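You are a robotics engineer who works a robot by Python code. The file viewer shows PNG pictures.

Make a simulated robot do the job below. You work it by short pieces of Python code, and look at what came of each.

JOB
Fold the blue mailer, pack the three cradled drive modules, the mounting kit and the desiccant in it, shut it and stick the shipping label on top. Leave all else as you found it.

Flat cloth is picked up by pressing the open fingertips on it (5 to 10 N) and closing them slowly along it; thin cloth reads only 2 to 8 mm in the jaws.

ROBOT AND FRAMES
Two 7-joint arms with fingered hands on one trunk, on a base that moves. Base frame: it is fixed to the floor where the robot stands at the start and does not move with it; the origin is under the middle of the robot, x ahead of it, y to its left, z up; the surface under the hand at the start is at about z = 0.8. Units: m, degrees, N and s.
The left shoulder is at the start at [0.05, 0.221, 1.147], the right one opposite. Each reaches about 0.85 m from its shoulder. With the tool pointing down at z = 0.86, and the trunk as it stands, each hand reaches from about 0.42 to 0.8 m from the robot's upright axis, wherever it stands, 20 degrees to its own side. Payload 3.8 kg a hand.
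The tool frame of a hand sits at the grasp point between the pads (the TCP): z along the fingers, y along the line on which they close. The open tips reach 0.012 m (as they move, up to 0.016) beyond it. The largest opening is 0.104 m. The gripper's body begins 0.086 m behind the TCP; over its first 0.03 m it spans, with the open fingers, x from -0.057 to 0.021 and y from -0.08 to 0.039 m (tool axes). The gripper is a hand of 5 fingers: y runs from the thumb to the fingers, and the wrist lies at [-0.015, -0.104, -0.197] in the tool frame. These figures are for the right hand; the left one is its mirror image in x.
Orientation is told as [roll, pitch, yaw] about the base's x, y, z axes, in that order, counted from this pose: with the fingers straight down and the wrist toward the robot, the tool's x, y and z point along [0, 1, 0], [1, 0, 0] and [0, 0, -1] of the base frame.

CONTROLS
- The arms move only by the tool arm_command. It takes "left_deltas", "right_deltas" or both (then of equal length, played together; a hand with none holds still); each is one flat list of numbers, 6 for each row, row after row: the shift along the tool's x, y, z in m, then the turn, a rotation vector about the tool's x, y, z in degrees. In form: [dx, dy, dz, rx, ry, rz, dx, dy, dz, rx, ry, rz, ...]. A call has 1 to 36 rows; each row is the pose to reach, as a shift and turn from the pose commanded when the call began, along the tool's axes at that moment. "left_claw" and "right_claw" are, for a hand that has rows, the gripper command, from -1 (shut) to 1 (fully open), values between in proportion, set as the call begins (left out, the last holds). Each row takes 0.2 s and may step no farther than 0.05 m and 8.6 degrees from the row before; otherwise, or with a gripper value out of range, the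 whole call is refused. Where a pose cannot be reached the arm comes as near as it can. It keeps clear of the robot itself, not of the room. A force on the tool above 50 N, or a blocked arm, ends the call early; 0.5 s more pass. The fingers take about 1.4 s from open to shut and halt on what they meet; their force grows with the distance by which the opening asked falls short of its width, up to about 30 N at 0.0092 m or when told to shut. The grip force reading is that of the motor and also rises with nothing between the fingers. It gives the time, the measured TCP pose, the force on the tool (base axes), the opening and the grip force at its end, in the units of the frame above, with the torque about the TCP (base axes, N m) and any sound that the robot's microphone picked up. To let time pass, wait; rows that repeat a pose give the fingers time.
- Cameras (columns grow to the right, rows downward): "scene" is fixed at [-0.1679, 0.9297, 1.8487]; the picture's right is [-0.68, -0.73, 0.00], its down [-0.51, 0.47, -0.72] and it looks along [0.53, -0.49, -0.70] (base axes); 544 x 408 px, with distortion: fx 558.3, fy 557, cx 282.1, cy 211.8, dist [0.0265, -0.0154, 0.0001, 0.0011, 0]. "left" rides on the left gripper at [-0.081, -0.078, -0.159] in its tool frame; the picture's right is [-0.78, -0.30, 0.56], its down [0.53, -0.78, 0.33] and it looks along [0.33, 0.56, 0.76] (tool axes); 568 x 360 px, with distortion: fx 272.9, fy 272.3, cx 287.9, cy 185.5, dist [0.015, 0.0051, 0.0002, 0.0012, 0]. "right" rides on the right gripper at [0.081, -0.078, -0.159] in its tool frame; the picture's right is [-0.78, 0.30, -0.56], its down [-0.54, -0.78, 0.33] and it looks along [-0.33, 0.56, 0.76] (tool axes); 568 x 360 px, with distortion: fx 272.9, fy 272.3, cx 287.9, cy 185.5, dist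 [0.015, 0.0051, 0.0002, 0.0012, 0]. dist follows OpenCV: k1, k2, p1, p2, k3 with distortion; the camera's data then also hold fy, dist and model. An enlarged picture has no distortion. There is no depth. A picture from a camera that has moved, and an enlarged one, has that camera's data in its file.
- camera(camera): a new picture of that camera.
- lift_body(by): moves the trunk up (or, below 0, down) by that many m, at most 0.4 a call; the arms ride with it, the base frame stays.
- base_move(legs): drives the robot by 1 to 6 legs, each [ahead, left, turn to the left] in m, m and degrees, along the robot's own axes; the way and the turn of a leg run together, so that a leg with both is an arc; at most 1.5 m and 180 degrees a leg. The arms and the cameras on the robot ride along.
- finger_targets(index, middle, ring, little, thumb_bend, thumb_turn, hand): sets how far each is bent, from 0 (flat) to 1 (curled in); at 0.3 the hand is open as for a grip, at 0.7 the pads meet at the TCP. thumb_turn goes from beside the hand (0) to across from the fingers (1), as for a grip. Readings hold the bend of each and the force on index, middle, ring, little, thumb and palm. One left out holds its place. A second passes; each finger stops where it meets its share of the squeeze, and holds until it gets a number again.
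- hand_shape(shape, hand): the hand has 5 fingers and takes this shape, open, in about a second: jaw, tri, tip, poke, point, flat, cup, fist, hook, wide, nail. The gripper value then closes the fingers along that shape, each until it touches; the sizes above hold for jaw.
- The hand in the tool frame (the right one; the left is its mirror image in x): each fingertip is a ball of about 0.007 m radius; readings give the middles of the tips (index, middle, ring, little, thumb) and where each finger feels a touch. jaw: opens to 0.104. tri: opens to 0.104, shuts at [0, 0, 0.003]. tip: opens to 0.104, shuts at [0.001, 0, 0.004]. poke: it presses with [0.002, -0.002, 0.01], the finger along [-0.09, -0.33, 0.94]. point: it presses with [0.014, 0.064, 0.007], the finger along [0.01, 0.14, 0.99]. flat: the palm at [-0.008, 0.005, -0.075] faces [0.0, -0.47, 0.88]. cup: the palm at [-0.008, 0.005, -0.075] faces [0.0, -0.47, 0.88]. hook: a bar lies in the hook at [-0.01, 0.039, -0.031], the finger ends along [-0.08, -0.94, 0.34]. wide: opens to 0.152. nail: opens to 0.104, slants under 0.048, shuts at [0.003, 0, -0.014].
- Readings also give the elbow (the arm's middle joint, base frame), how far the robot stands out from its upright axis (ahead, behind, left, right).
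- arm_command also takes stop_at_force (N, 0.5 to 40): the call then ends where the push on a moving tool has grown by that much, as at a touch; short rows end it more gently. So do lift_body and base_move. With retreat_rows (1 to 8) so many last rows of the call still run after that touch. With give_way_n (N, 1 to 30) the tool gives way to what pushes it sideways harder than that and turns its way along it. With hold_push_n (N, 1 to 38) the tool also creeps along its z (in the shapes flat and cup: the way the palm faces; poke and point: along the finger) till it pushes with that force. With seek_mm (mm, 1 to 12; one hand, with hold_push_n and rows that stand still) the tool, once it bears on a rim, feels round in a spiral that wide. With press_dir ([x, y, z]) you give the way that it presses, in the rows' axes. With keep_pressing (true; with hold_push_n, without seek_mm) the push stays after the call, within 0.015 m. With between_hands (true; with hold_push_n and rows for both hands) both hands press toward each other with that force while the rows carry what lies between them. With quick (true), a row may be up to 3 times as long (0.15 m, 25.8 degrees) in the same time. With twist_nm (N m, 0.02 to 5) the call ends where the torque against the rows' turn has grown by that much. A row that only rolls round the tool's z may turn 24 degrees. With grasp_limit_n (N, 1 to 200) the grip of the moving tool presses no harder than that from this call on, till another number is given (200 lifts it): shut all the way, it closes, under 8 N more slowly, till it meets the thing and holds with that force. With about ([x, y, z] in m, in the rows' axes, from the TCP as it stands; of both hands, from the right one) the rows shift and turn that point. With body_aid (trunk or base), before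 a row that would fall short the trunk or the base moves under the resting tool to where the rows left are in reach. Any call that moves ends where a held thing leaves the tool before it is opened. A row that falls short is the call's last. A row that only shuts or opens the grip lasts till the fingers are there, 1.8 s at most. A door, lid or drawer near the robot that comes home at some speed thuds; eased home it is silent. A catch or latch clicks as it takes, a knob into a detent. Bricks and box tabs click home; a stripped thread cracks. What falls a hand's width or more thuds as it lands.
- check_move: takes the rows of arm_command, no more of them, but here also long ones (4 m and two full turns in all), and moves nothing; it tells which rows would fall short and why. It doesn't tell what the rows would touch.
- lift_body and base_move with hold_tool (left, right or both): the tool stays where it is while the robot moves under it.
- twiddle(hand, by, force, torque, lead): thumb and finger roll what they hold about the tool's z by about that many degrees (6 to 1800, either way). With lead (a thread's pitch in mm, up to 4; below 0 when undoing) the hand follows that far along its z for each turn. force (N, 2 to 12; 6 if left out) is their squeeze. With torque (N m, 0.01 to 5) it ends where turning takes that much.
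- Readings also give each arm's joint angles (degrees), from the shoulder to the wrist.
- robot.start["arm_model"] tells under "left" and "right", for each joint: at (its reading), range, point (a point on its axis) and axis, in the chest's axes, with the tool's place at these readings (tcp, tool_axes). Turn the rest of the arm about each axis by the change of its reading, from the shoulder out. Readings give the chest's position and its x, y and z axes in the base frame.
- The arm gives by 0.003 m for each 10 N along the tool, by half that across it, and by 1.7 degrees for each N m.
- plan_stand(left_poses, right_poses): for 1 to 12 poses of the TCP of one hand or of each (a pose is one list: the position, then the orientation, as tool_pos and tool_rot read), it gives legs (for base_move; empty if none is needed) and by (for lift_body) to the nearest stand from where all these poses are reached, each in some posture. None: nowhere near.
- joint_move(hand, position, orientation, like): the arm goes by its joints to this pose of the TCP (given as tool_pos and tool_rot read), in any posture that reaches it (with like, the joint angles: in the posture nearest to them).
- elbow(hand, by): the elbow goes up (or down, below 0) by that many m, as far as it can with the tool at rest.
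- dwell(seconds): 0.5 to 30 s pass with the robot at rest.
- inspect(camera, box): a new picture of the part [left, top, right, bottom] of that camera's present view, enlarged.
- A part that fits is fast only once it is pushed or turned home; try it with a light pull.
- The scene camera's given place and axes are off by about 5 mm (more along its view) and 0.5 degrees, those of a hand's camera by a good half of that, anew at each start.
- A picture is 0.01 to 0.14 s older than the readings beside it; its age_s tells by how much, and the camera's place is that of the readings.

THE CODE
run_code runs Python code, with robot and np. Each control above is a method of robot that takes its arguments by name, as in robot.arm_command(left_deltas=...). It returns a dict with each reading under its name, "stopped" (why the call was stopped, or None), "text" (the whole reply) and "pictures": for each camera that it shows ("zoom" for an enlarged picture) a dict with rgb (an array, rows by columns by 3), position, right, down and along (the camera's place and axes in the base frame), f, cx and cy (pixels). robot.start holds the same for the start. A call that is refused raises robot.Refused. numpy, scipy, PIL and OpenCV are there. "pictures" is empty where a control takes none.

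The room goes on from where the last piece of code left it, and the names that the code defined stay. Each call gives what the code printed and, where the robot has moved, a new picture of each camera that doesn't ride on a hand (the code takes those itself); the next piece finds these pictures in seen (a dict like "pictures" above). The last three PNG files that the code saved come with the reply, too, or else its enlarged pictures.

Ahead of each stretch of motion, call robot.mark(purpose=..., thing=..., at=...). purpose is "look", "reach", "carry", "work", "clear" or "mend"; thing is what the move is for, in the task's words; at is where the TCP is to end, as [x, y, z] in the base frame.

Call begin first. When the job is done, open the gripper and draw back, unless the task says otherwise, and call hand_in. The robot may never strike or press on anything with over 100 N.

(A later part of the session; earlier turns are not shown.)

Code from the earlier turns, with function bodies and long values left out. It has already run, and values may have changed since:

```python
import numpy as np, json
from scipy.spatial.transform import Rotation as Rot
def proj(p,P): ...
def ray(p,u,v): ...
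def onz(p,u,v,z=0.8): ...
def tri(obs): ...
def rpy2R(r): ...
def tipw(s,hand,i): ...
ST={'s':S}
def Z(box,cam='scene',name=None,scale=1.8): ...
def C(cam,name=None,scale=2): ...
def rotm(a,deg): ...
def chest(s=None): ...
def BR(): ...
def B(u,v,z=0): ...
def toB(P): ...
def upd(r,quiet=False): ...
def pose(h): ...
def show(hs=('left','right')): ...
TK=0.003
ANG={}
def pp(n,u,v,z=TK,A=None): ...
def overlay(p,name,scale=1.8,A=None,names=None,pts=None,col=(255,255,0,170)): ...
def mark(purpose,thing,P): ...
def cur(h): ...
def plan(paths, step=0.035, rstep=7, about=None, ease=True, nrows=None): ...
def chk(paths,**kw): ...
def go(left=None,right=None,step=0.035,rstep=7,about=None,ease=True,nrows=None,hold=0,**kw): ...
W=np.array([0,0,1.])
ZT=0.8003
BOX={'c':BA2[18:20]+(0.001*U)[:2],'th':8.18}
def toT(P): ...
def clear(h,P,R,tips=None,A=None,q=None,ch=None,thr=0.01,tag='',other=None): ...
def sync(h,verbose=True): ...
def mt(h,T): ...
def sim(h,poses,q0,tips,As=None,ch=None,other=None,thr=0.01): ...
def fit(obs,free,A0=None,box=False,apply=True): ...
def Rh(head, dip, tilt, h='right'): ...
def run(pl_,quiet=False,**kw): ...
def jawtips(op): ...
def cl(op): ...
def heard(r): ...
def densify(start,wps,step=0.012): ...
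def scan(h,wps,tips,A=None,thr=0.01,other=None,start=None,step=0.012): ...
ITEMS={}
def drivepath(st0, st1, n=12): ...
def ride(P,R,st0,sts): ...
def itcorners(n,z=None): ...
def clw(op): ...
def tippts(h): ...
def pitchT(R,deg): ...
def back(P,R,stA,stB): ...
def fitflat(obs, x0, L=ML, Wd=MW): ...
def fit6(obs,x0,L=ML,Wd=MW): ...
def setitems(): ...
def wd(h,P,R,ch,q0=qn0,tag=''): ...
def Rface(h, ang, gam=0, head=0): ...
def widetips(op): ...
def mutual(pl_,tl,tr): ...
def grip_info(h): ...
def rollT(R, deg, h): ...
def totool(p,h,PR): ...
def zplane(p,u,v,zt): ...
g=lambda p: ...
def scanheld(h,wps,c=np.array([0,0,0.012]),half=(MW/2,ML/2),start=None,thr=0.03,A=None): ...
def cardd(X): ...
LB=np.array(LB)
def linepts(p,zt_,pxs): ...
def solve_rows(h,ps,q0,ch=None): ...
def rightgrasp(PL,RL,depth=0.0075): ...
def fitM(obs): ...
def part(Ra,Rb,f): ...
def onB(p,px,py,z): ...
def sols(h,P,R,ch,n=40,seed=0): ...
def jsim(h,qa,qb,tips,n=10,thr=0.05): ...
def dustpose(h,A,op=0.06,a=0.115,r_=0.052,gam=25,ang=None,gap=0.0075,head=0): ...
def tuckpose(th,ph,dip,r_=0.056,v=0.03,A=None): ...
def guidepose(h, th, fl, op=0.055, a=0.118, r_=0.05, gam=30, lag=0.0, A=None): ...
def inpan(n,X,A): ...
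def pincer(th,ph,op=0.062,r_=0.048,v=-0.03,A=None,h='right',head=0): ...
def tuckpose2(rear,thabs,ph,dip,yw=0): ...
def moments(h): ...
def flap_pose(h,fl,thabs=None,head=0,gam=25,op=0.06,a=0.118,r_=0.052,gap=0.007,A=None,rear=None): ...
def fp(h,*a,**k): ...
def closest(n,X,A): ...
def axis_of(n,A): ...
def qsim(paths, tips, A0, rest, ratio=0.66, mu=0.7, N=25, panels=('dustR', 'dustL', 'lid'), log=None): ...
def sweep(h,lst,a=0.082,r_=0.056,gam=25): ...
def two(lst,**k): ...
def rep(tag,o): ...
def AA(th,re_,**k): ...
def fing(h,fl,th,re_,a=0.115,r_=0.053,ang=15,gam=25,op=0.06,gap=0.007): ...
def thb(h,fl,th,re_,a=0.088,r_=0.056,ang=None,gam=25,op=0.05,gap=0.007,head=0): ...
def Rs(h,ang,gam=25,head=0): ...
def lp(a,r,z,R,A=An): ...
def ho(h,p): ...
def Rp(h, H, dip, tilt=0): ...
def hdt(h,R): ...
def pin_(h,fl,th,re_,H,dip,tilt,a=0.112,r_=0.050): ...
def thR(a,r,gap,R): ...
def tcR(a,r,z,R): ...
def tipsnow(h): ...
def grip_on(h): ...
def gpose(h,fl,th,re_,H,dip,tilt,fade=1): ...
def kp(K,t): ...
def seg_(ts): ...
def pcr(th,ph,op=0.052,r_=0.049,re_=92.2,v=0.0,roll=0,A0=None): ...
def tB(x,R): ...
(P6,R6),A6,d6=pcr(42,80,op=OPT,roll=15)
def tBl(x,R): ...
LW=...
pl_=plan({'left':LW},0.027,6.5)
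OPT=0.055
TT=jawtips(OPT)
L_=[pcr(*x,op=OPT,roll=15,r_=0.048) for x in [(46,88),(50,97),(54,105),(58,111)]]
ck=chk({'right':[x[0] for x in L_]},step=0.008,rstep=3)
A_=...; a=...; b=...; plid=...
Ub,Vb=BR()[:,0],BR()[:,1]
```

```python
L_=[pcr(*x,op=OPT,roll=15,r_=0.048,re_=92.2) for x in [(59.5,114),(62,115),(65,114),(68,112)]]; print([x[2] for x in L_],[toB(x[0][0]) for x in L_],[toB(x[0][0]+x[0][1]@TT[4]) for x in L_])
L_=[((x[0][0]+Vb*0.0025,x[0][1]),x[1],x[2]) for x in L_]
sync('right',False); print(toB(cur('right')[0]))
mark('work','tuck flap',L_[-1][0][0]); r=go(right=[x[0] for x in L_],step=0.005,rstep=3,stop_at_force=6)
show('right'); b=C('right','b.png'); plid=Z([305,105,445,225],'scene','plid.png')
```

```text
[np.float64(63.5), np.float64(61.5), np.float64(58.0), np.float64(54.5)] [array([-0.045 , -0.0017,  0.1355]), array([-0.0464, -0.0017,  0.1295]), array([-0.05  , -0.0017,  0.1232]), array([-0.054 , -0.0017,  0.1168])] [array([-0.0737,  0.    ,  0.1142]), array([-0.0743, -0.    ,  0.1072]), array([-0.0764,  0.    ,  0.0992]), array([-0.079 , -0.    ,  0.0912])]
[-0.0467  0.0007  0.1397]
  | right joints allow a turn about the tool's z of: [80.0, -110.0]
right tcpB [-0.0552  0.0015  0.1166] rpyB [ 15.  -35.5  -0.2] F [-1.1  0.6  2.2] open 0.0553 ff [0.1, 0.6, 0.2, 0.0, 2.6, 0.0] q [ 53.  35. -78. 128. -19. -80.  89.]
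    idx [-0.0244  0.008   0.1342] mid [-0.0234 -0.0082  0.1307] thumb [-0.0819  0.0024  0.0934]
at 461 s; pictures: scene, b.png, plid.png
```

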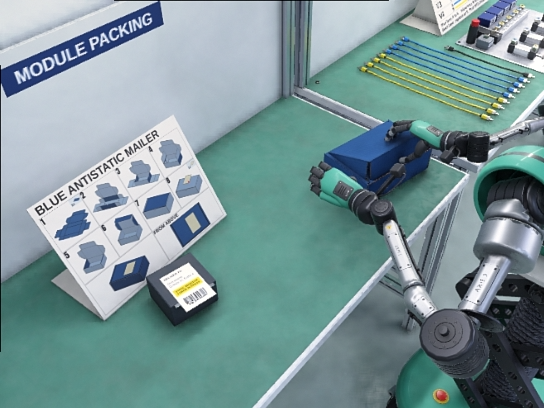

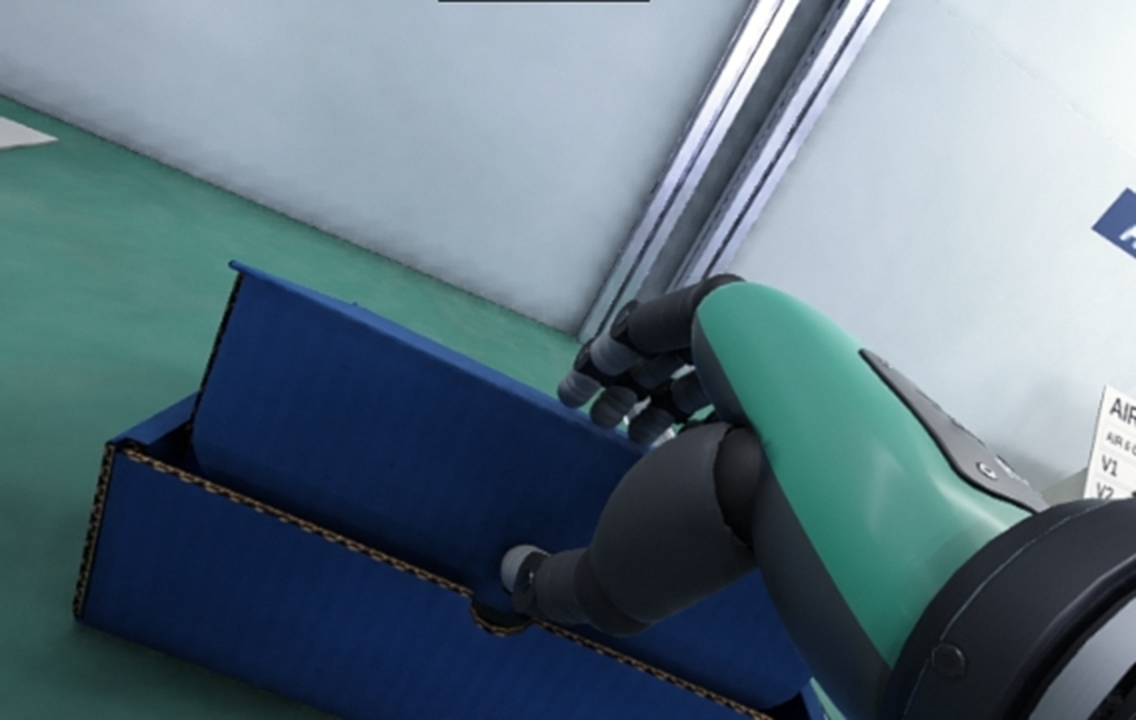

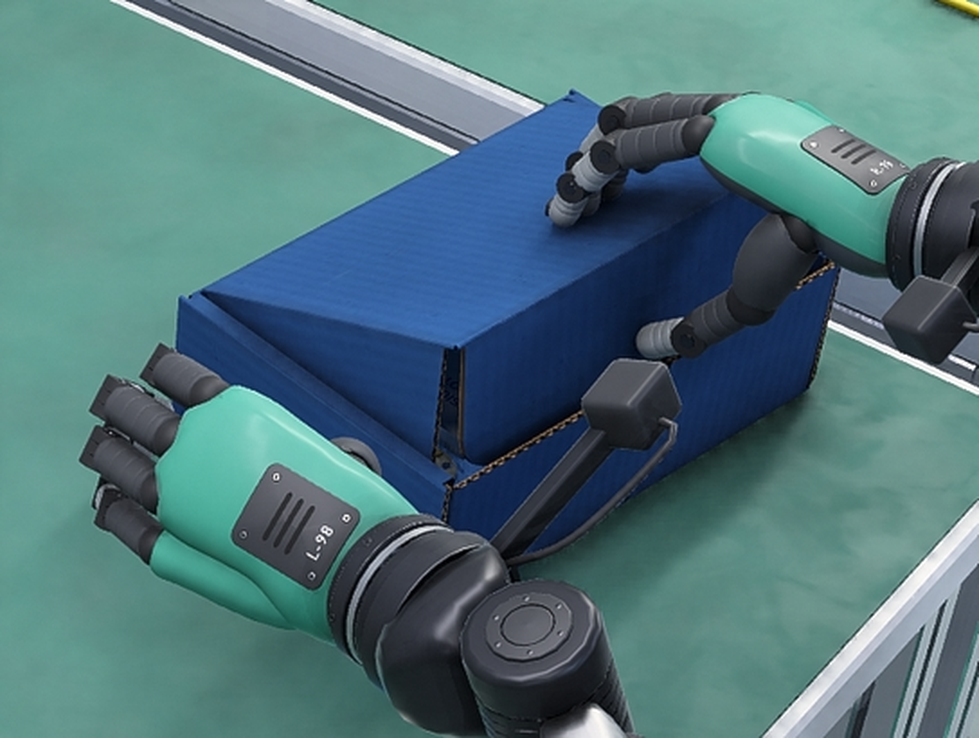

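```python
def lidf(th,dip,a=0.121,roll=15,v=-0.009,re_=91.5):
    A=AA(th,re_); R=Rh(0,dip,0)@rotm([0,1,0],roll); return (pp('lid',0.1603+a,v,-0.007,A)-R@TT[1],R)
print(inpan('lid',tipw(ST['s'],'right',1),AA(67.5,91.5)))
CW=[lidf(69,61,0.118),lidf(72,69,0.119),lidf(78,75,0.12),lidf(85,78,0.121)]; CE=lidf(91.5,78,0.121)
qr=np.array(ST['s']['right_joint angles']); ch=chest()
sim('right',CW+[CE],qr,TT,[AA(t,91.5,tuck=p) for t,p in ((69,101),(72,100),(78,97),(85,93),(90,91))],ch)
sync('right',False); ck=chk({'right':CW+[CE]},step=0.01,rstep=5)
if 'every row' in ck['text']:
    mark('work','lid',CE[0]); r=go(right=CW,step=0.009,rstep=5); show('right'); print(heard(r) if False else '')
    if not r.get('stopped') and np.linalg.norm(r['right_contact_force'])<10:
        sync('right',False); r=go(right=[CE],step=0.004,ease=False,stop_at_force=8); show('right')
    b=C('right','b.png'); plid=Z([305,105,445,225],'scene','plid.png'); a=C('left','a.png')
```

```text
[ 0.2772 -0.0082 -0.0068]
    0 q[ 54  35 -74 130  -9 -82  86] e0.000/0 w[-0.24 -0.07  0.23] right lid:middletip 0; tuck:thumbtip 3
    1 q[ 55  33 -69 129   2 -85  83] e0.000/0 w[-0.23 -0.07  0.26] right lid:middletip -0
    2 q[ 55  33 -67 128   9 -86  82] e0.000/0 w[-0.22 -0.07  0.27] right lid:middletip -0
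    3 q[ 55  33 -67 127  12 -86  82] e0.000/0 w[-0.22 -0.07  0.26] right lid:middletip 0
    4 q[ 54  33 -68 127  10 -84  83] e0.000/0 w[-0.22 -0.07  0.25] right lid:middletip -3
CHECK 8 every row is in reach
right fingertips at the last pose, as now bent (base frame): [[0.503, -0.114, 0.892], [0.503, -0.13, 0.888], [0.501, -0.148, 0.887], [0.5, -0.165, 0.895], [0.434, -0.115, 0.877]]
  | right joints allow a turn about the tool's z of: [40.0, -250.0]
right tcpB [-0.0742  0.0001  0.1001] rpyB [ 14.7 -12.3   0.4] F [2.  0.4 1.9] open 0.0551 ff [0.0, 1.8, 0.5, 0.0, 0.1, 0.1] q [ 55.  33. -68. 127.  12. -86.  82.]
    idx [-0.039   0.0069  0.1041] mid [-0.0395 -0.0093  0.1017] thumb [-0.1092  0.0004  0.089 ]

  | right joints allow a turn about the tool's z of: [40.0, -250.0]
right tcpB [-0.0766 -0.0009  0.0865] rpyB [ 15.4 -11.9  -0.2] F [-0.2  0.1  3.1] open 0.055 ff [0.0, 0.0, 2.3, 0.0, 0.0, 0.0] q [ 54.  33. -68. 127.  10. -84.  84.]
    idx [-0.0413  0.0056  0.0904] mid [-0.0418 -0.0109  0.0866] thumb [-0.1117 -0.0002  0.0757]
at 464 s; pictures: scene, b.png, plid.png, a.png
```

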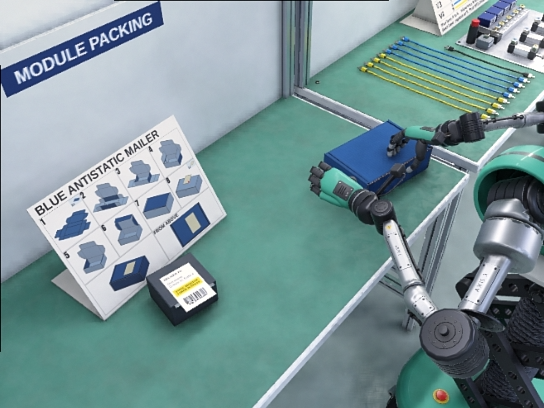

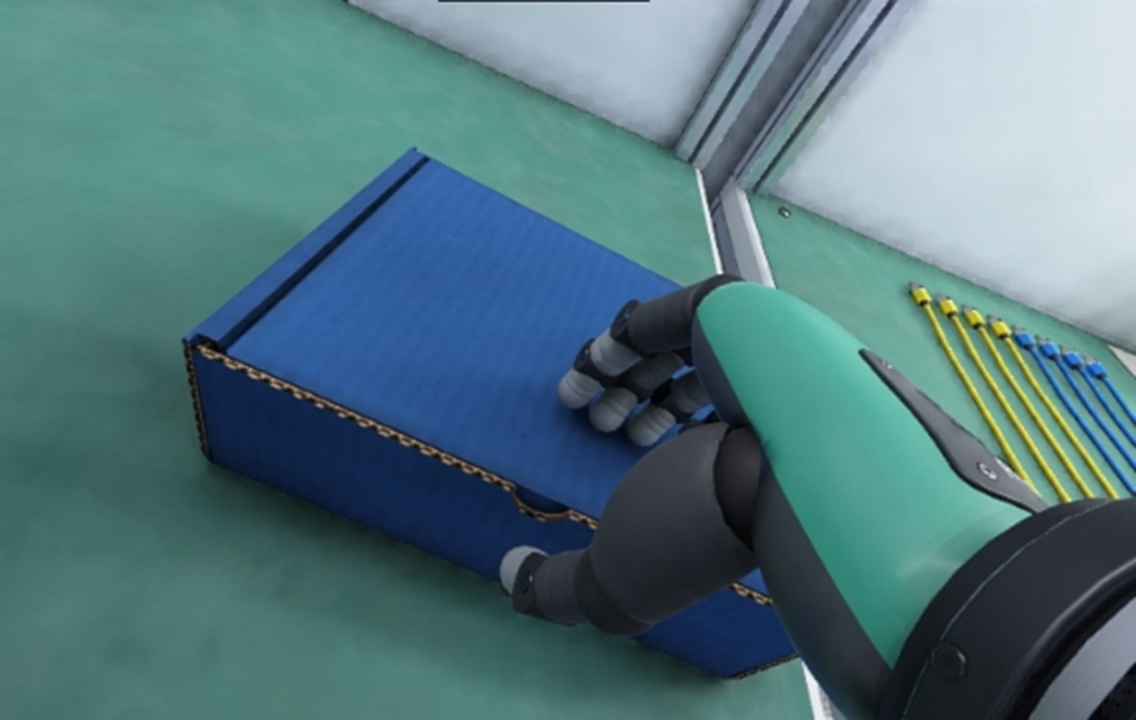

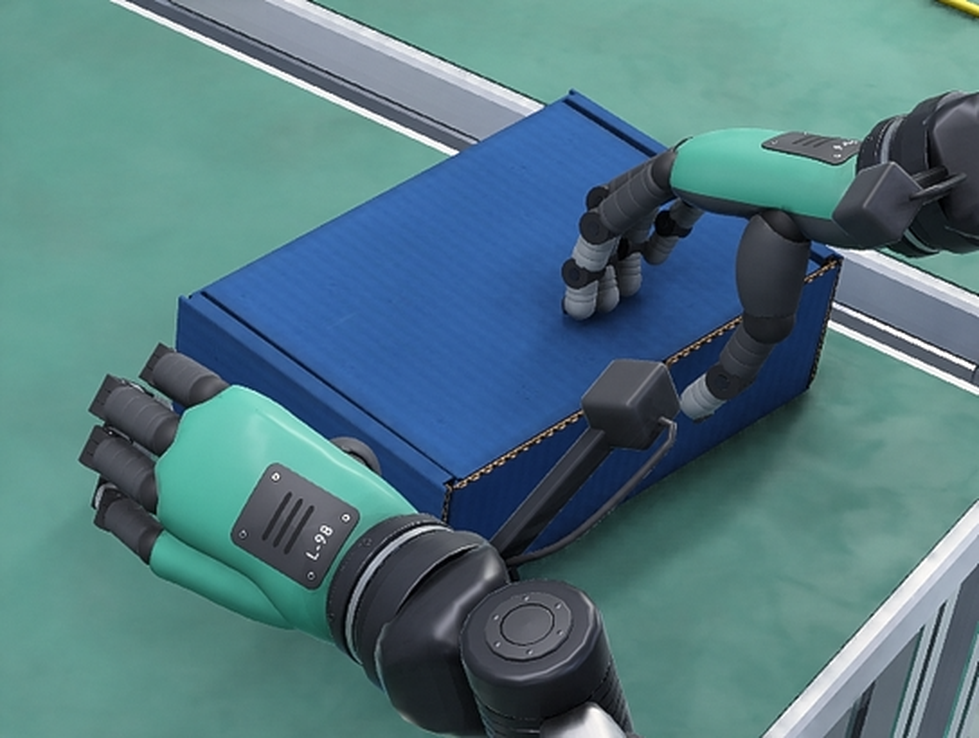

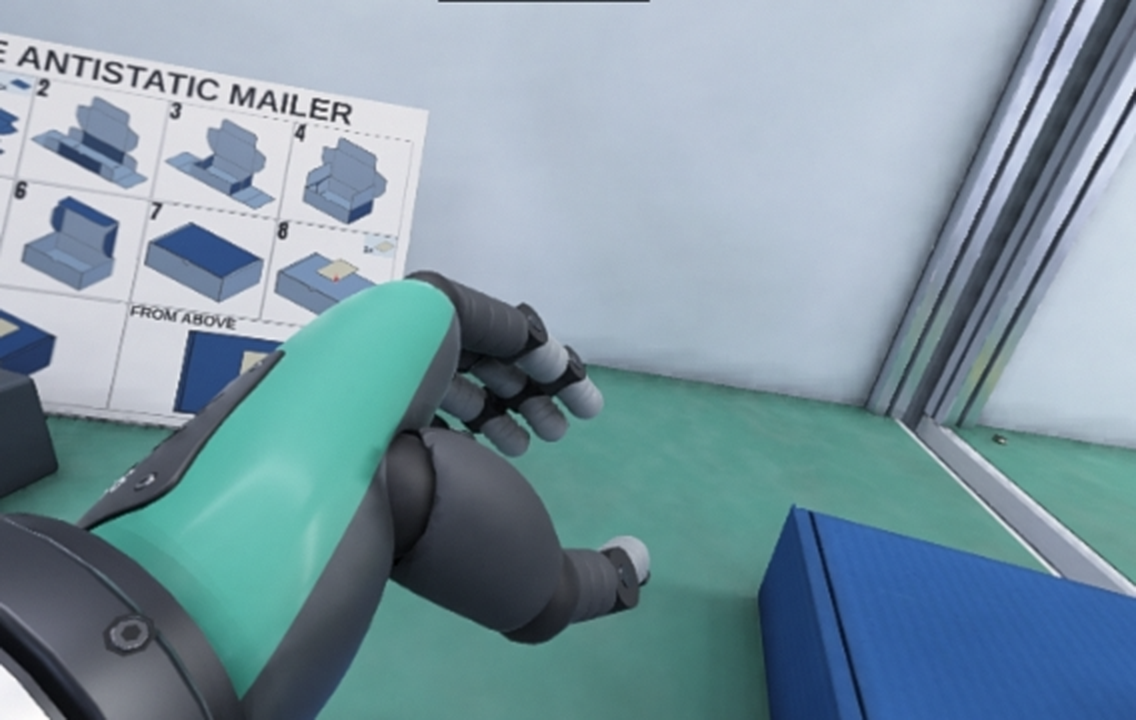

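```python
ANG.update(AA(91,91.5,tuck=90,dustL=90,dustR=90))
pl=Z([135,240,235,335],'scene','pl.png'); pc_=Z([150,185,230,255],'scene','pc.png')
print([toT(x) for x in LB], np.round(LB,4)); print(ST['s']['robot x, y, heading'],ST['s']['chest position'],ST['s']['stands out'],ST['s']['trunk travel left (down, up)'])
print(ITEMS.keys())
```

```text
[array([0.1593, 0.6685, 0.077 ]), array([0.1399, 0.5969, 0.08  ]), array([0.0309, 0.6213, 0.079 ]), array([0.0482, 0.6941, 0.0773])] [[0.5834 0.586  0.8773]
 [0.5744 0.5124 0.8803]
 [0.463  0.521  0.8793]
 [0.4698 0.5955 0.8776]]
[0.0073, -0.1186, -1.6] [0.0186, -0.1198, 1.1533] [0.517, 0.381, 0.563, 0.418] [-0.225, 0.231]
dict_keys(['disp', 'card', 'label'])
at 464 s; pictures: pl.png, pc.png
```

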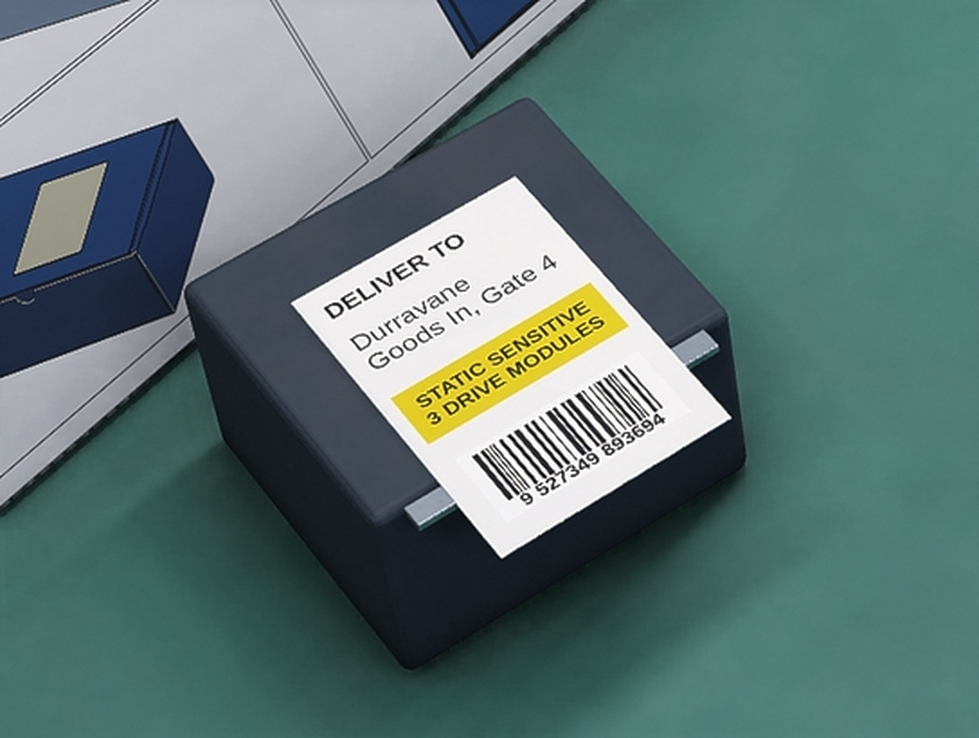

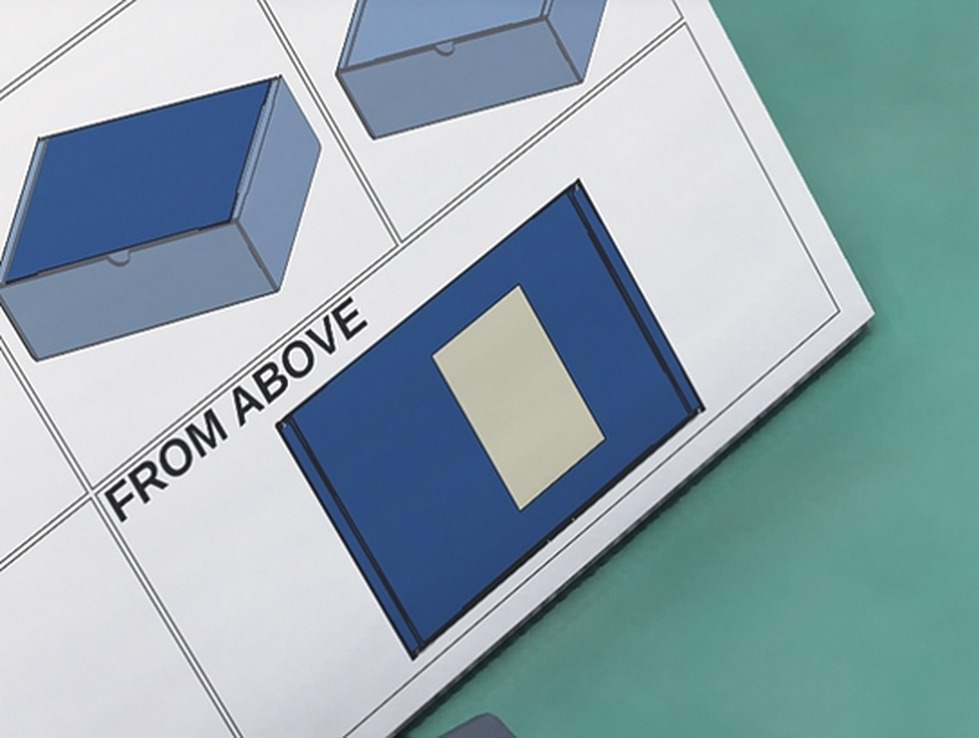

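```python
import cv2
Hm=cv2.getPerspectiveTransform(np.float32([[276,424],[579,180],[704,409],[414,660]]),np.float32([[0.085,0.1288],[0.085,-0.1288],[-0.085,-0.1288],[-0.085,0.1288]]))
LT=cv2.perspectiveTransform(np.float32([[[432,356],[520,284],[606,440],[521,511]]]),Hm)[0]; print(np.round(LT,4),LT.mean(0))
def oz(p,x,y,z,sc=1.8): return onz(p,x/sc-0.5,y/sc-0.5,ZT+z)
LBn=np.array([oz(pl,x,y,0.078) for x,y in ((291,299),(516,177),(731,418),(503,559))]); print(np.round(LBn,4),[round(np.linalg.norm(LBn[i]-LBn[(i+1)%4]),4) for i in range(4)])
LU=(LBn[0]+LBn[1]-LBn[2]-LBn[3]); LU/=np.linalg.norm(LU); LV=np.cross(W,LU); LF=(LBn[2]+LBn[3])/2; print('axis',np.degrees(np.arctan2(LU[1],LU[0])),LF)
def toL(X): d=np.asarray(X)-LF; return np.round([d@LU,d@LV,d[2]],4)
for nm_,x,y,z in (('barL',420,524,0.077),('barR',718,347,0.077),('topL',375,520,0.075),('topR',725,318,0.075),('botL',412,669,0),('botR',746,470,0),('farL',188,295,0.075),('farR',528,98,0.075)): print(nm_,toL(oz(pl,x,y,z)))
def Rl(dip,head=0,yaw0=None):
    y0=np.degrees(np.arctan2(LU[1],LU[0])) if yaw0 is None else yaw0
    return rotm([0,0,1],y0+head)@rpy2R([0,-(90-dip),0])
print(np.round(Rl(30),2))
ql=np.array(ST['s']['left_joint angles']); ch=chest()
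for dip in (25,35):
  for head in (0,15,30):
    R=Rl(dip,head); P=LF+LU*0.009; wd('left',P,R,ch,ql,f'{dip} {head}')
```

```text
[[ 0.0566  0.0186]
 [ 0.0568 -0.0575]
 [-0.0578 -0.0571]
 [-0.0569  0.018 ]] [-0.0003 -0.0195]
[[0.5834 0.5862 0.8783]
 [0.5759 0.5121 0.8783]
 [0.4638 0.5212 0.8783]
 [0.4692 0.5959 0.8783]] [np.float64(0.0745), np.float64(0.1125), np.float64(0.0749), np.float64(0.1146)]
axis -4.761301642494196 [0.4665 0.5586 0.8783]
barL [ 0.0243  0.0487 -0.001 ]
barR [ 0.0242 -0.0489 -0.001 ]
topL [ 0.0345  0.0571 -0.003 ]
topR [ 0.0331 -0.057  -0.003 ]
botL [ 0.0363  0.0559 -0.078 ]
botR [ 0.0347 -0.0582 -0.078 ]
farL [ 0.1363  0.0587 -0.003 ]
farR [ 0.1395 -0.0575 -0.003 ]
[[ 0.08  0.5   0.86]
 [ 1.   -0.04 -0.07]
 [ 0.    0.87 -0.5 ]]
25 0 left [  6  46  37  44 -32  64  70] 0.0 0.0 wd 0.597 elbowT [-0.37  0.48  0.16]
25 15 left [  0  32  48  67 -41  43  72] 0.0001 0.0 wd 0.55 elbowT [-0.41  0.43  0.11]
25 30 left [  5  18  53  81 -57  28  74] 0.0 0.0 wd 0.512 elbowT [-0.4   0.37  0.08]
35 0 left [ -6  52  33  54 -28  53  76] 0.0 0.0 wd 0.58 elbowT [-0.4   0.5   0.18]
35 15 left [-13  41  41  74 -36  30  80] 0.0 0.0 wd 0.532 elbowT [-0.44  0.47  0.15]
35 30 left [-12  33  42  87 -52   9  89] 0.0 0.0 wd 0.493 elbowT [-0.45  0.44  0.12]
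at 464 s; pictures: none, as the robot has not moved
```

```python
DIP,HD=32,12; OPL=0.04; TLL=jawtips(OPL)
RLb=Rl(DIP,HD); Tsh=mt('left',jawtips(0.002))
Pg=LF+LU*0.0105-W*0.0072-RLb@(mt('left',jawtips(0.0025))[4]); print('TCP',toL(Pg),[toL(Pg+RLb@t) for t in mt('left',jawtips(0.0025))]); print('open',[toL(Pg+RLb@t) for t in mt('left',TLL)])
Ppre=Pg-(rotm([0,0,1],HD)@LU)*0.04+W*0.004
P_,R_=pose('left')
mid=(P_*0.45+Ppre*0.55+W*0.025-LU*0.01,Rot.from_rotvec(Rot.from_matrix(RLb@R_.T).as_rotvec()*0.65).as_matrix()@R_)
LW=[mid,(Ppre,RLb)]
sim('left',densify((P_,R_),LW+[(Pg,RLb)],0.04),ql,TLL,None,ch,thr=0.02)
scan('left',LW+[(Pg,RLb)],TLL,thr=0.025)
sync('left',False); chk({'left':LW+[(Pg,RLb)]},step=0.04,rstep=7)
Rpl=Rl(DIP,HD,BOX['th']); Ppl=B(-0.043,-0.0195,0.098); wd('left',Ppl,Rpl,ch,ql,'place'); clear('left',Ppl,Rpl,Tsh,thr=0.03)
Rw_=Rp('right',72,62,-8); wd('right',B(0.045,-0.015,0.09),Rw_,ch,np.array(ST['s']['right_joint angles']),'press'); clear('right',B(0.045,-0.015,0.09),Rw_,jawtips(0.0),thr=0.02,other=('left',Ppl,Rpl,Tsh));
```

```text
TCP [0.0125 0.0004 0.0024] [array([ 0.0216, -0.0038,  0.0071]), array([0.0181, 0.0129, 0.0071]), array([0.012 , 0.0279, 0.0101]), array([-0.0002,  0.0407,  0.0181]), array([ 0.0105,  0.    , -0.0072])]
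open [array([ 0.0337, -0.001 ,  0.0211]), array([0.0309, 0.0156, 0.0212]), array([0.0245, 0.031 , 0.0241]), array([0.0093, 0.0431, 0.0321]), array([ 0.0035, -0.0015, -0.0245])]
    0 q[-43  57  30 137 -13 -21 114] e0.000/0 w[-0.29  0.33  0.21] left 
    1 q[-48  52  37 134 -14 -15 108] e0.000/0 w[-0.31  0.37  0.2 ] left 
    2 q[-50  48  41 130 -16  -9 104] e0.000/0 w[-0.32  0.4   0.2 ] left 
    3 q[-49  44  44 126 -18  -3 100] e0.000/0 w[-0.33  0.44  0.19] left 
    4 q[-46  41  46 120 -22   4  96] e0.000/0 w[-0.35  0.47  0.18] left 
    5 q[-42  39  46 113 -24  10  93] e0.000/0 w[-0.35  0.51  0.17] left 
    6 q[-37  38  46 105 -26  17  89] e0.000/0 w[-0.36  0.54  0.15] left 
    7 q[-31  37  46  96 -28  23  85] e0.000/0 w[-0.36  0.57  0.13] left 
    8 q[-25  38  46  87 -29  30  81] e0.000/0 w[-0.37  0.6   0.12] left 
    9 q[-19  39  46  75 -29  37  75] e0.000/0 w[-0.38  0.64  0.1 ] left 
    10 q[-10  43  40  69 -30  36  74] e0.000/0 w[-0.34  0.64  0.1 ] left 
    11 q[-10  43  40  69 -30  36  74] e0.000/0 w[-0.34  0.64  0.1 ] left 
  scan left 34 {'disp': 'thumbtip -7 @33', 'label': 'indextip 11 @33'}
CHECK 13 every row is in reach
left fingertips at the last pose, as now bent (base frame): [[0.498, 0.555, 0.905], [0.496, 0.571, 0.905], [0.49, 0.587, 0.907], [0.479, 0.601, 0.915], [0.464, 0.556, 0.855]]
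place left [ 20  14 -62 110 -74 -74  78] 0.0001 0.0 wd 0.406 elbowT [-0.34  0.29  0.07]
     left front:thumb 5; lid:thumb -2; tuck:thumb 6
press right [ 56  24 -55 101  21 -82  94] 0.0 0.0 wd 0.439 elbowT [-0.3  -0.31  0.18]
     right rear:middle 14; lid:ringtip -7; OTHER:flange-palm 18
at 464 s; pictures: scene
```

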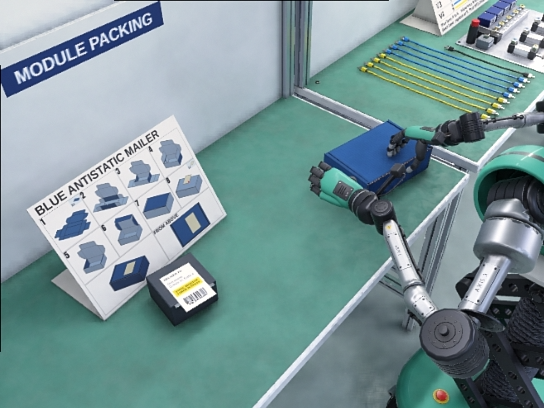

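```python
Rw_=Rp('right',82,62,-10); PR_,RR_=pose('right')
RW=[(PR_+W*0.025,RR_),(B(-0.02,-0.06,0.15),Rp('right',72,68,8)),(B(0.04,-0.11,0.15),Rw_)]
sim('right',densify((PR_,RR_),RW,0.04),np.array(ST['s']['right_joint angles']),jawtips(0.03),None,ch)
sync('left',False); sync('right',False); ck=chk({'left':LW,'right':RW},step=0.036,rstep=7)
if 'every row' in ck['text']:
    mark('reach','shipping label',Pg); r=go(left=LW,right=RW,step=0.036,rstep=7,left_claw=cl(OPL),right_claw=cl(0.005))
    show(); a=C('left','a.png'); plid=Z([305,105,445,225],'scene','plid.png'); pl=Z([135,240,255,350],'scene','pl.png')
```

```text
0 q[ 56  35 -63 127  18 -87  83] e0.000/0 w[-0.2  -0.08  0.29] right 
    1 q[ 58  37 -58 125  26 -86  84] e0.000/0 w[-0.17 -0.11  0.31] right 
    2 q[ 59  40 -54 121  33 -85  84] e0.000/0 w[-0.14 -0.13  0.32] right 
    3 q[ 59  42 -51 116  38 -80  83] e0.000/0 w[-0.11 -0.16  0.32] right 
    4 q[ 60  43 -49 110  43 -78  82] e0.000/0 w[-0.08 -0.18  0.33] right 
CHECK 14 every row is in reach
left fingertips at the last pose, as now bent (base frame): [[0.458, 0.55, 0.909], [0.456, 0.566, 0.909], [0.451, 0.582, 0.911], [0.44, 0.596, 0.919], [0.425, 0.551, 0.859]]
right fingertips at the last pose, as now bent (base frame): [[0.61, -0.243, 0.946], [0.603, -0.256, 0.938], [0.599, -0.272, 0.934], [0.593, -0.29, 0.938], [0.542, -0.222, 0.95]]
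  | left joints allow a turn about the tool's z of: [250.0, -230.0]
  | right joints allow a turn about the tool's z of: [110.0, -220.0]
left tcpB [-0.1561  0.6662  0.0836] rpyB [  0.2 -57.6  11.3] F [0.2 0.8 0. ] open 0.0397 ff [0.1, 0.1, 0.0, 0.0, 0.0, 0.0] q [-18.  38.  48.  76. -34.  38.  78.]
    idx [-0.1373  0.6636  0.1048] mid [-0.1418  0.681   0.1039] thumb [-0.1685  0.6634  0.0583]
right tcpB [ 0.0407 -0.1108  0.1496] rpyB [ 27.6   4.7 -16.8] F [0.5 0.4 0.5] open 0.0028 ff [0.0, 0.0, 0.1, 0.0, 0.0, 0.1] q [ 57.  41. -45. 111.  42. -79.  80.]
    idx [ 0.0519 -0.1065  0.1488] mid [ 0.0466 -0.1202  0.1403] thumb [ 0.0305 -0.1058  0.1476]
at 467 s; pictures: scene, a.png, plid.png, pl.png
```

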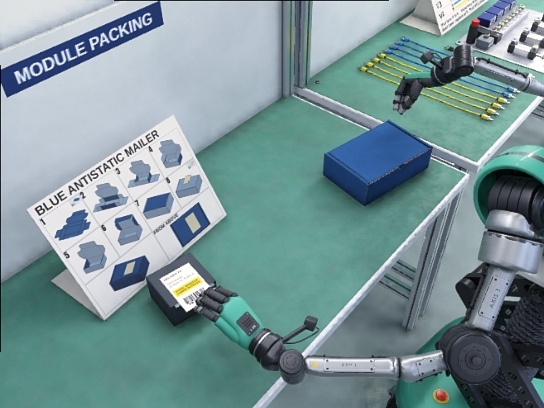

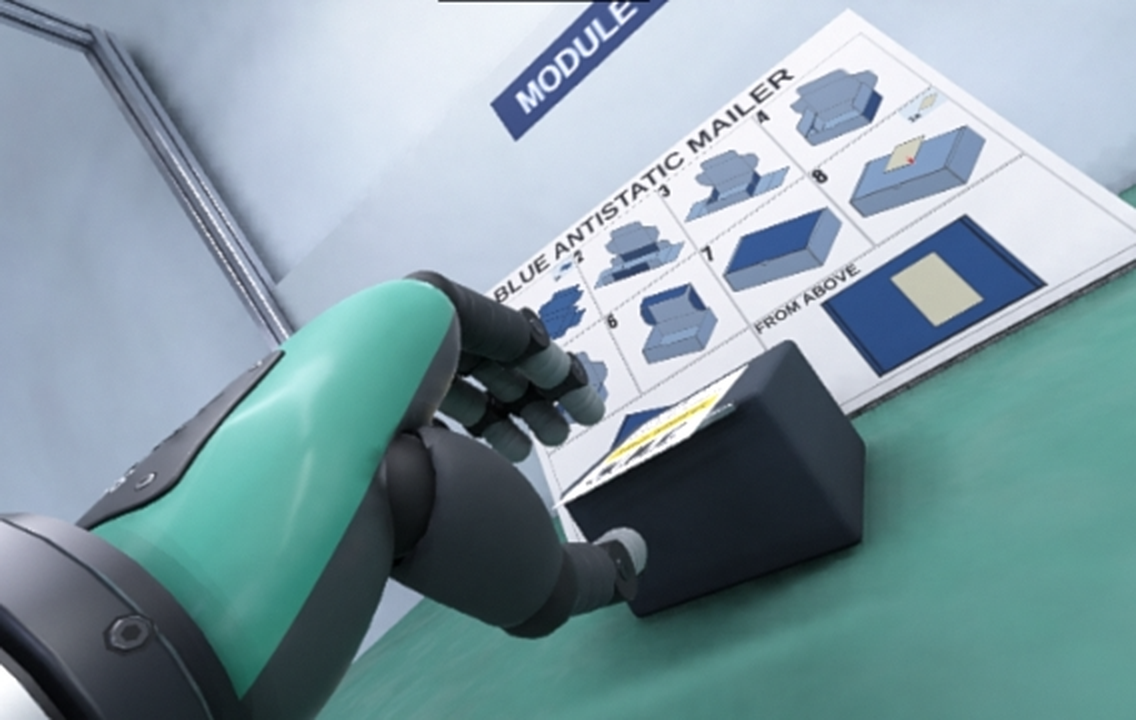

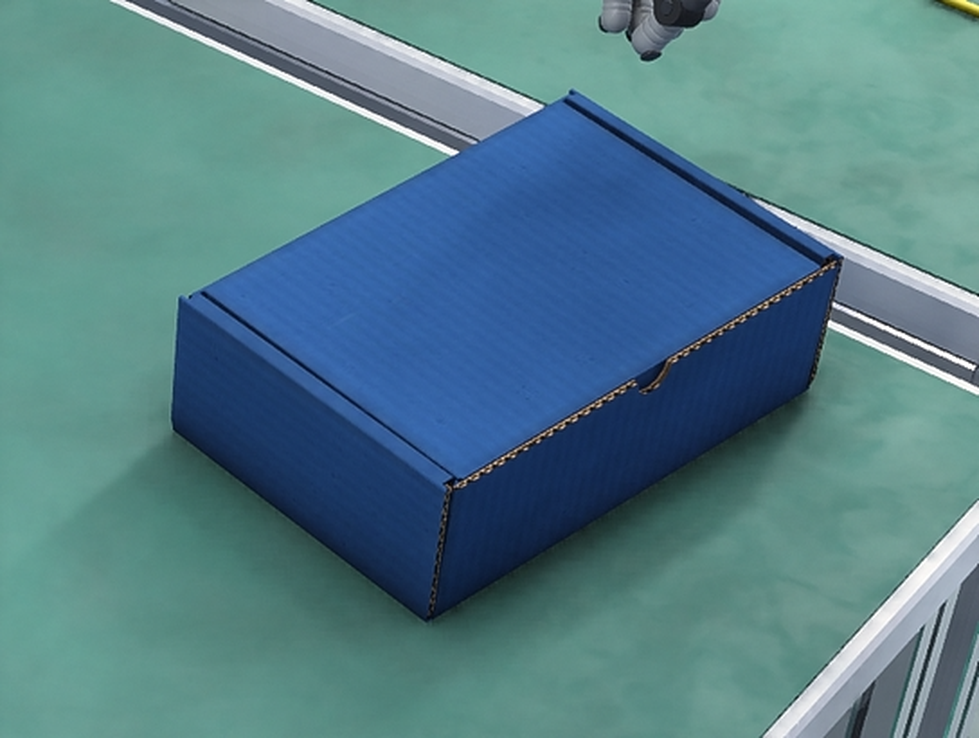

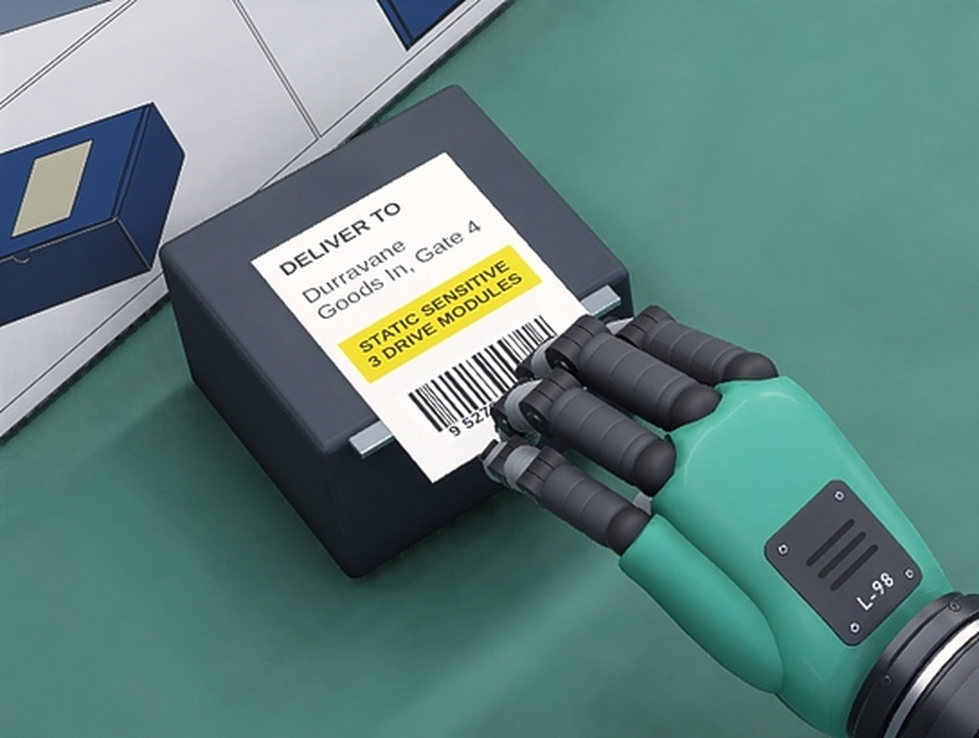

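```python
az=Z([255,165,405,285],'left','az.png')
pts=[LBn[i] for i in range(4)]+[tipw(ST['s'],'left',i) for i in (0,1,4)]
overlay(az,'az.png',1.8,names=[],pts=pts); overlay(pl,'pl.png',1.8,names=[],pts=pts+[tipw(ST['s'],'left',i) for i in (2,3)])
```

```text
at 467 s; pictures: az.png, pl.png
```

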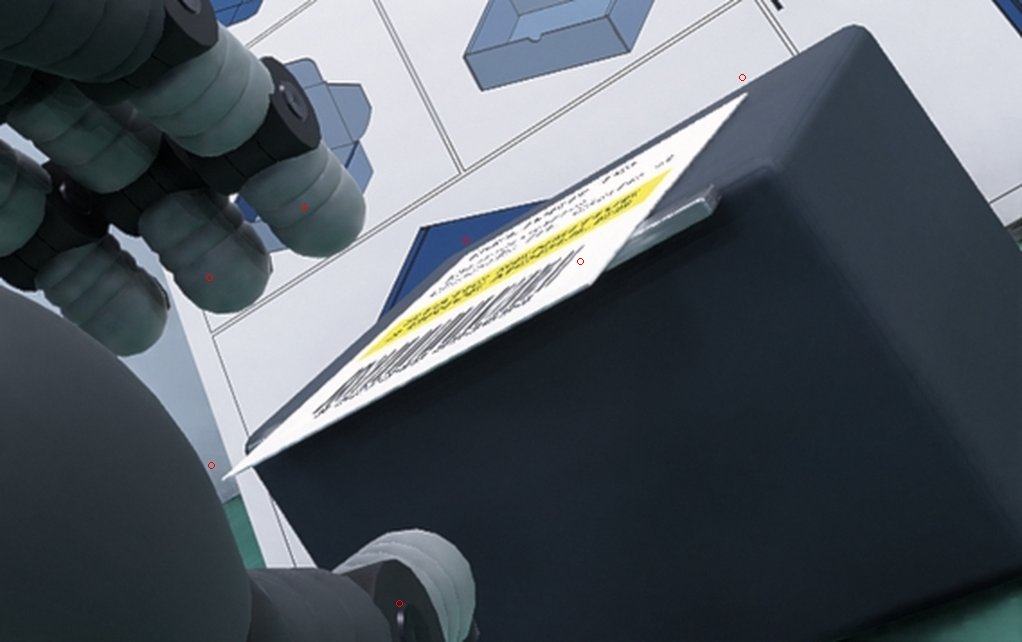

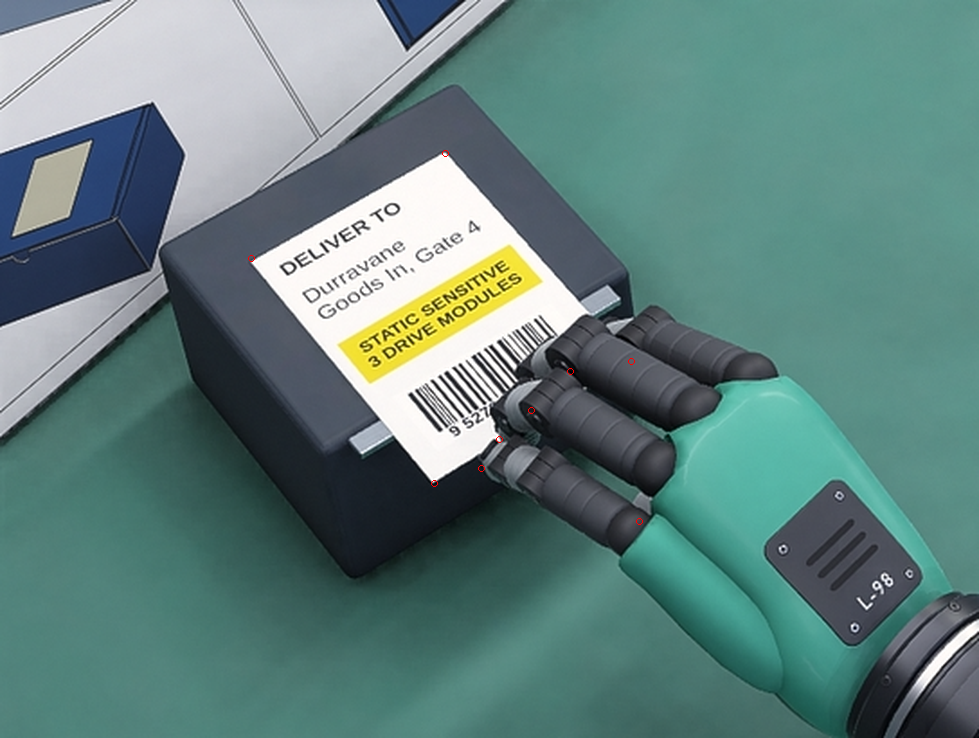

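```python
ds=[]
for (x,y),X in (((222,478),LBn[3]),((591,285),LBn[2]),((747,94),LBn[1])):
    u_,v_=proj(pl,X); Y,e=tri([(az,x/1.8-0.5,y/1.8-0.5),(pl,u_,v_)]); d=ray(az,x/1.8-0.5,y/1.8-0.5); Q=az['position']+d*((X-az['position'])@d); print(toL(Y),e,np.round([(Q-X)@LU,(Q-X)@LV,(Q-X)[2]],4))
Pg2=Pg-W*0.003-LV*0.005
sync('left',False); mark('reach','shipping label',Pg2)
r=go(left=[(Pg2,RLb)],step=0.013); show('left'); az=Z([255,165,405,285],'left','az.png')
```

```text
[ 0.0005  0.0372 -0.0024] [array([ 0.8, -2.1]), array([-0.1,  1.1])] [-0.     -0.0004 -0.0026]
[ 0.0015 -0.0374 -0.003 ] [array([ 1.9, -4.5]), array([-0.6,  2. ])] [-0.0007  0.0003 -0.0034]
[ 0.1141 -0.0369 -0.0026] [array([ 1.6, -3.2]), array([-1. ,  1.9])] [-0.0006  0.0009 -0.0031]
  | left joints allow a turn about the tool's z of: [250.0, -260.0]
left tcpB [-0.1159  0.6706  0.0767] rpyB [ -0.  -58.3  11.9] F [ 0.2 -0.1  0.4] open 0.0397 ff [0.0, 0.1, 0.0, 0.0, 0.0, 0.0] q [ -9.  40.  41.  70. -34.  37.  75.]
    idx [-0.0973  0.668   0.0981] mid [-0.102   0.6855  0.0972] thumb [-0.128   0.6677  0.0512]
at 468 s; pictures: scene, az.png
```

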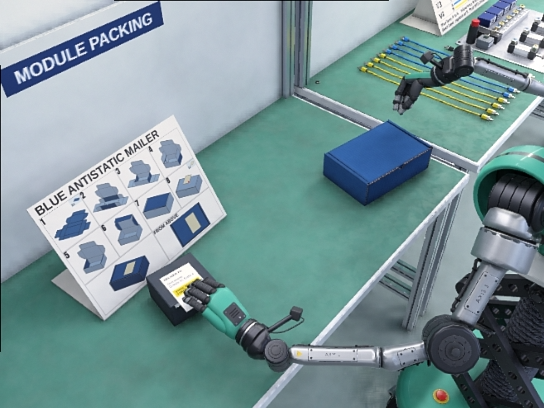

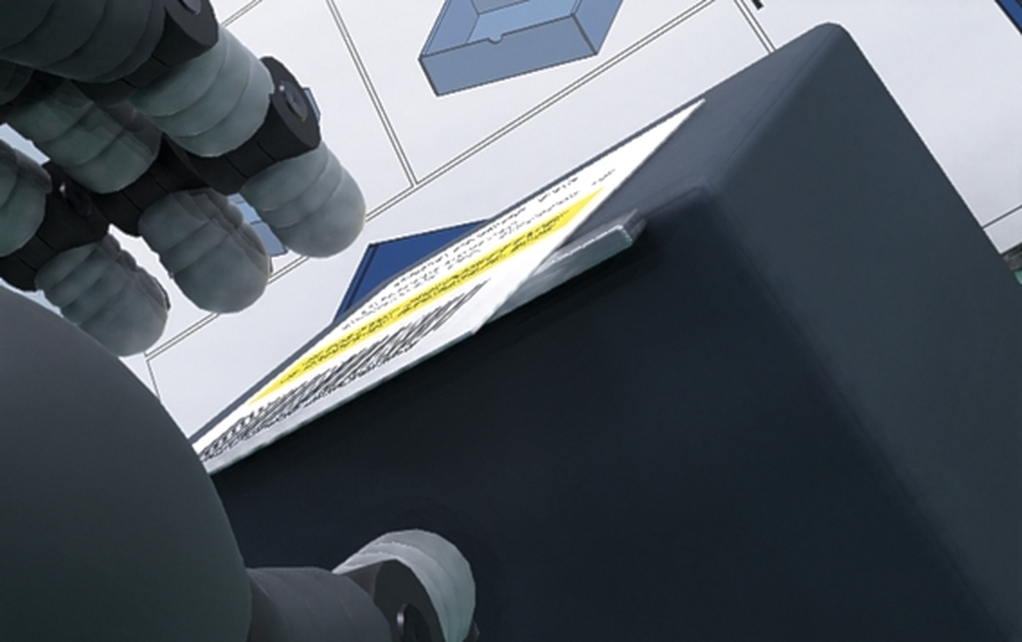

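```python
r=upd(robot.arm_command(left_deltas=[0,0,0,0,0,0],left_claw=-1,grasp_limit_n=8))
show('left'); print(r['left_fingertips'],r['left_touch'],r['left_bend']); print([toL(tipw(r,'left',i)) for i in range(5)])
az=Z([255,165,405,285],'left','az.png'); pl=Z([135,240,255,350],'scene','pl.png')
```

```text
| left joints allow a turn about the tool's z of: [250.0, -260.0]
left tcpB [-0.1167  0.6705  0.078 ] rpyB [  0.2 -58.5  11.7] F [1.1 0.1 2.8] open 0.0 ff [4.7, 3.6, 0.5, 0.1, 5.2, 0.0] q [ -9.  40.  42.  70. -34.  36.  75.]
    idx [-0.1084  0.6664  0.0795] mid [-0.1109  0.6836  0.0815] thumb [-0.1192  0.6697  0.0669]
[[-0.0057, 0.0051, 0.0054], [0.0116, 0.0073, 0.0053], [0.0282, 0.0041, -0.0005], [0.0425, 0.0013, -0.0124], [-0.0003, -0.0108, 0.0036]] [[-0.0061, 0.0014, 0.0069], [0.0149, 0.0029, 0.0117], [0.0287, -0.002, 0.0031], None, [0.0006, -0.0077, -0.0067]] [0.68, 0.7, 0.71, 0.72, 0.68, 1.0]
[array([ 0.0198, -0.0076,  0.0015]), array([0.0171, 0.0095, 0.0035]), array([0.0071, 0.0243, 0.0038]), array([-0.0073,  0.0358,  0.0077]), array([ 0.009 , -0.0044, -0.0111])]
at 470 s; pictures: scene, az.png, pl.png
```

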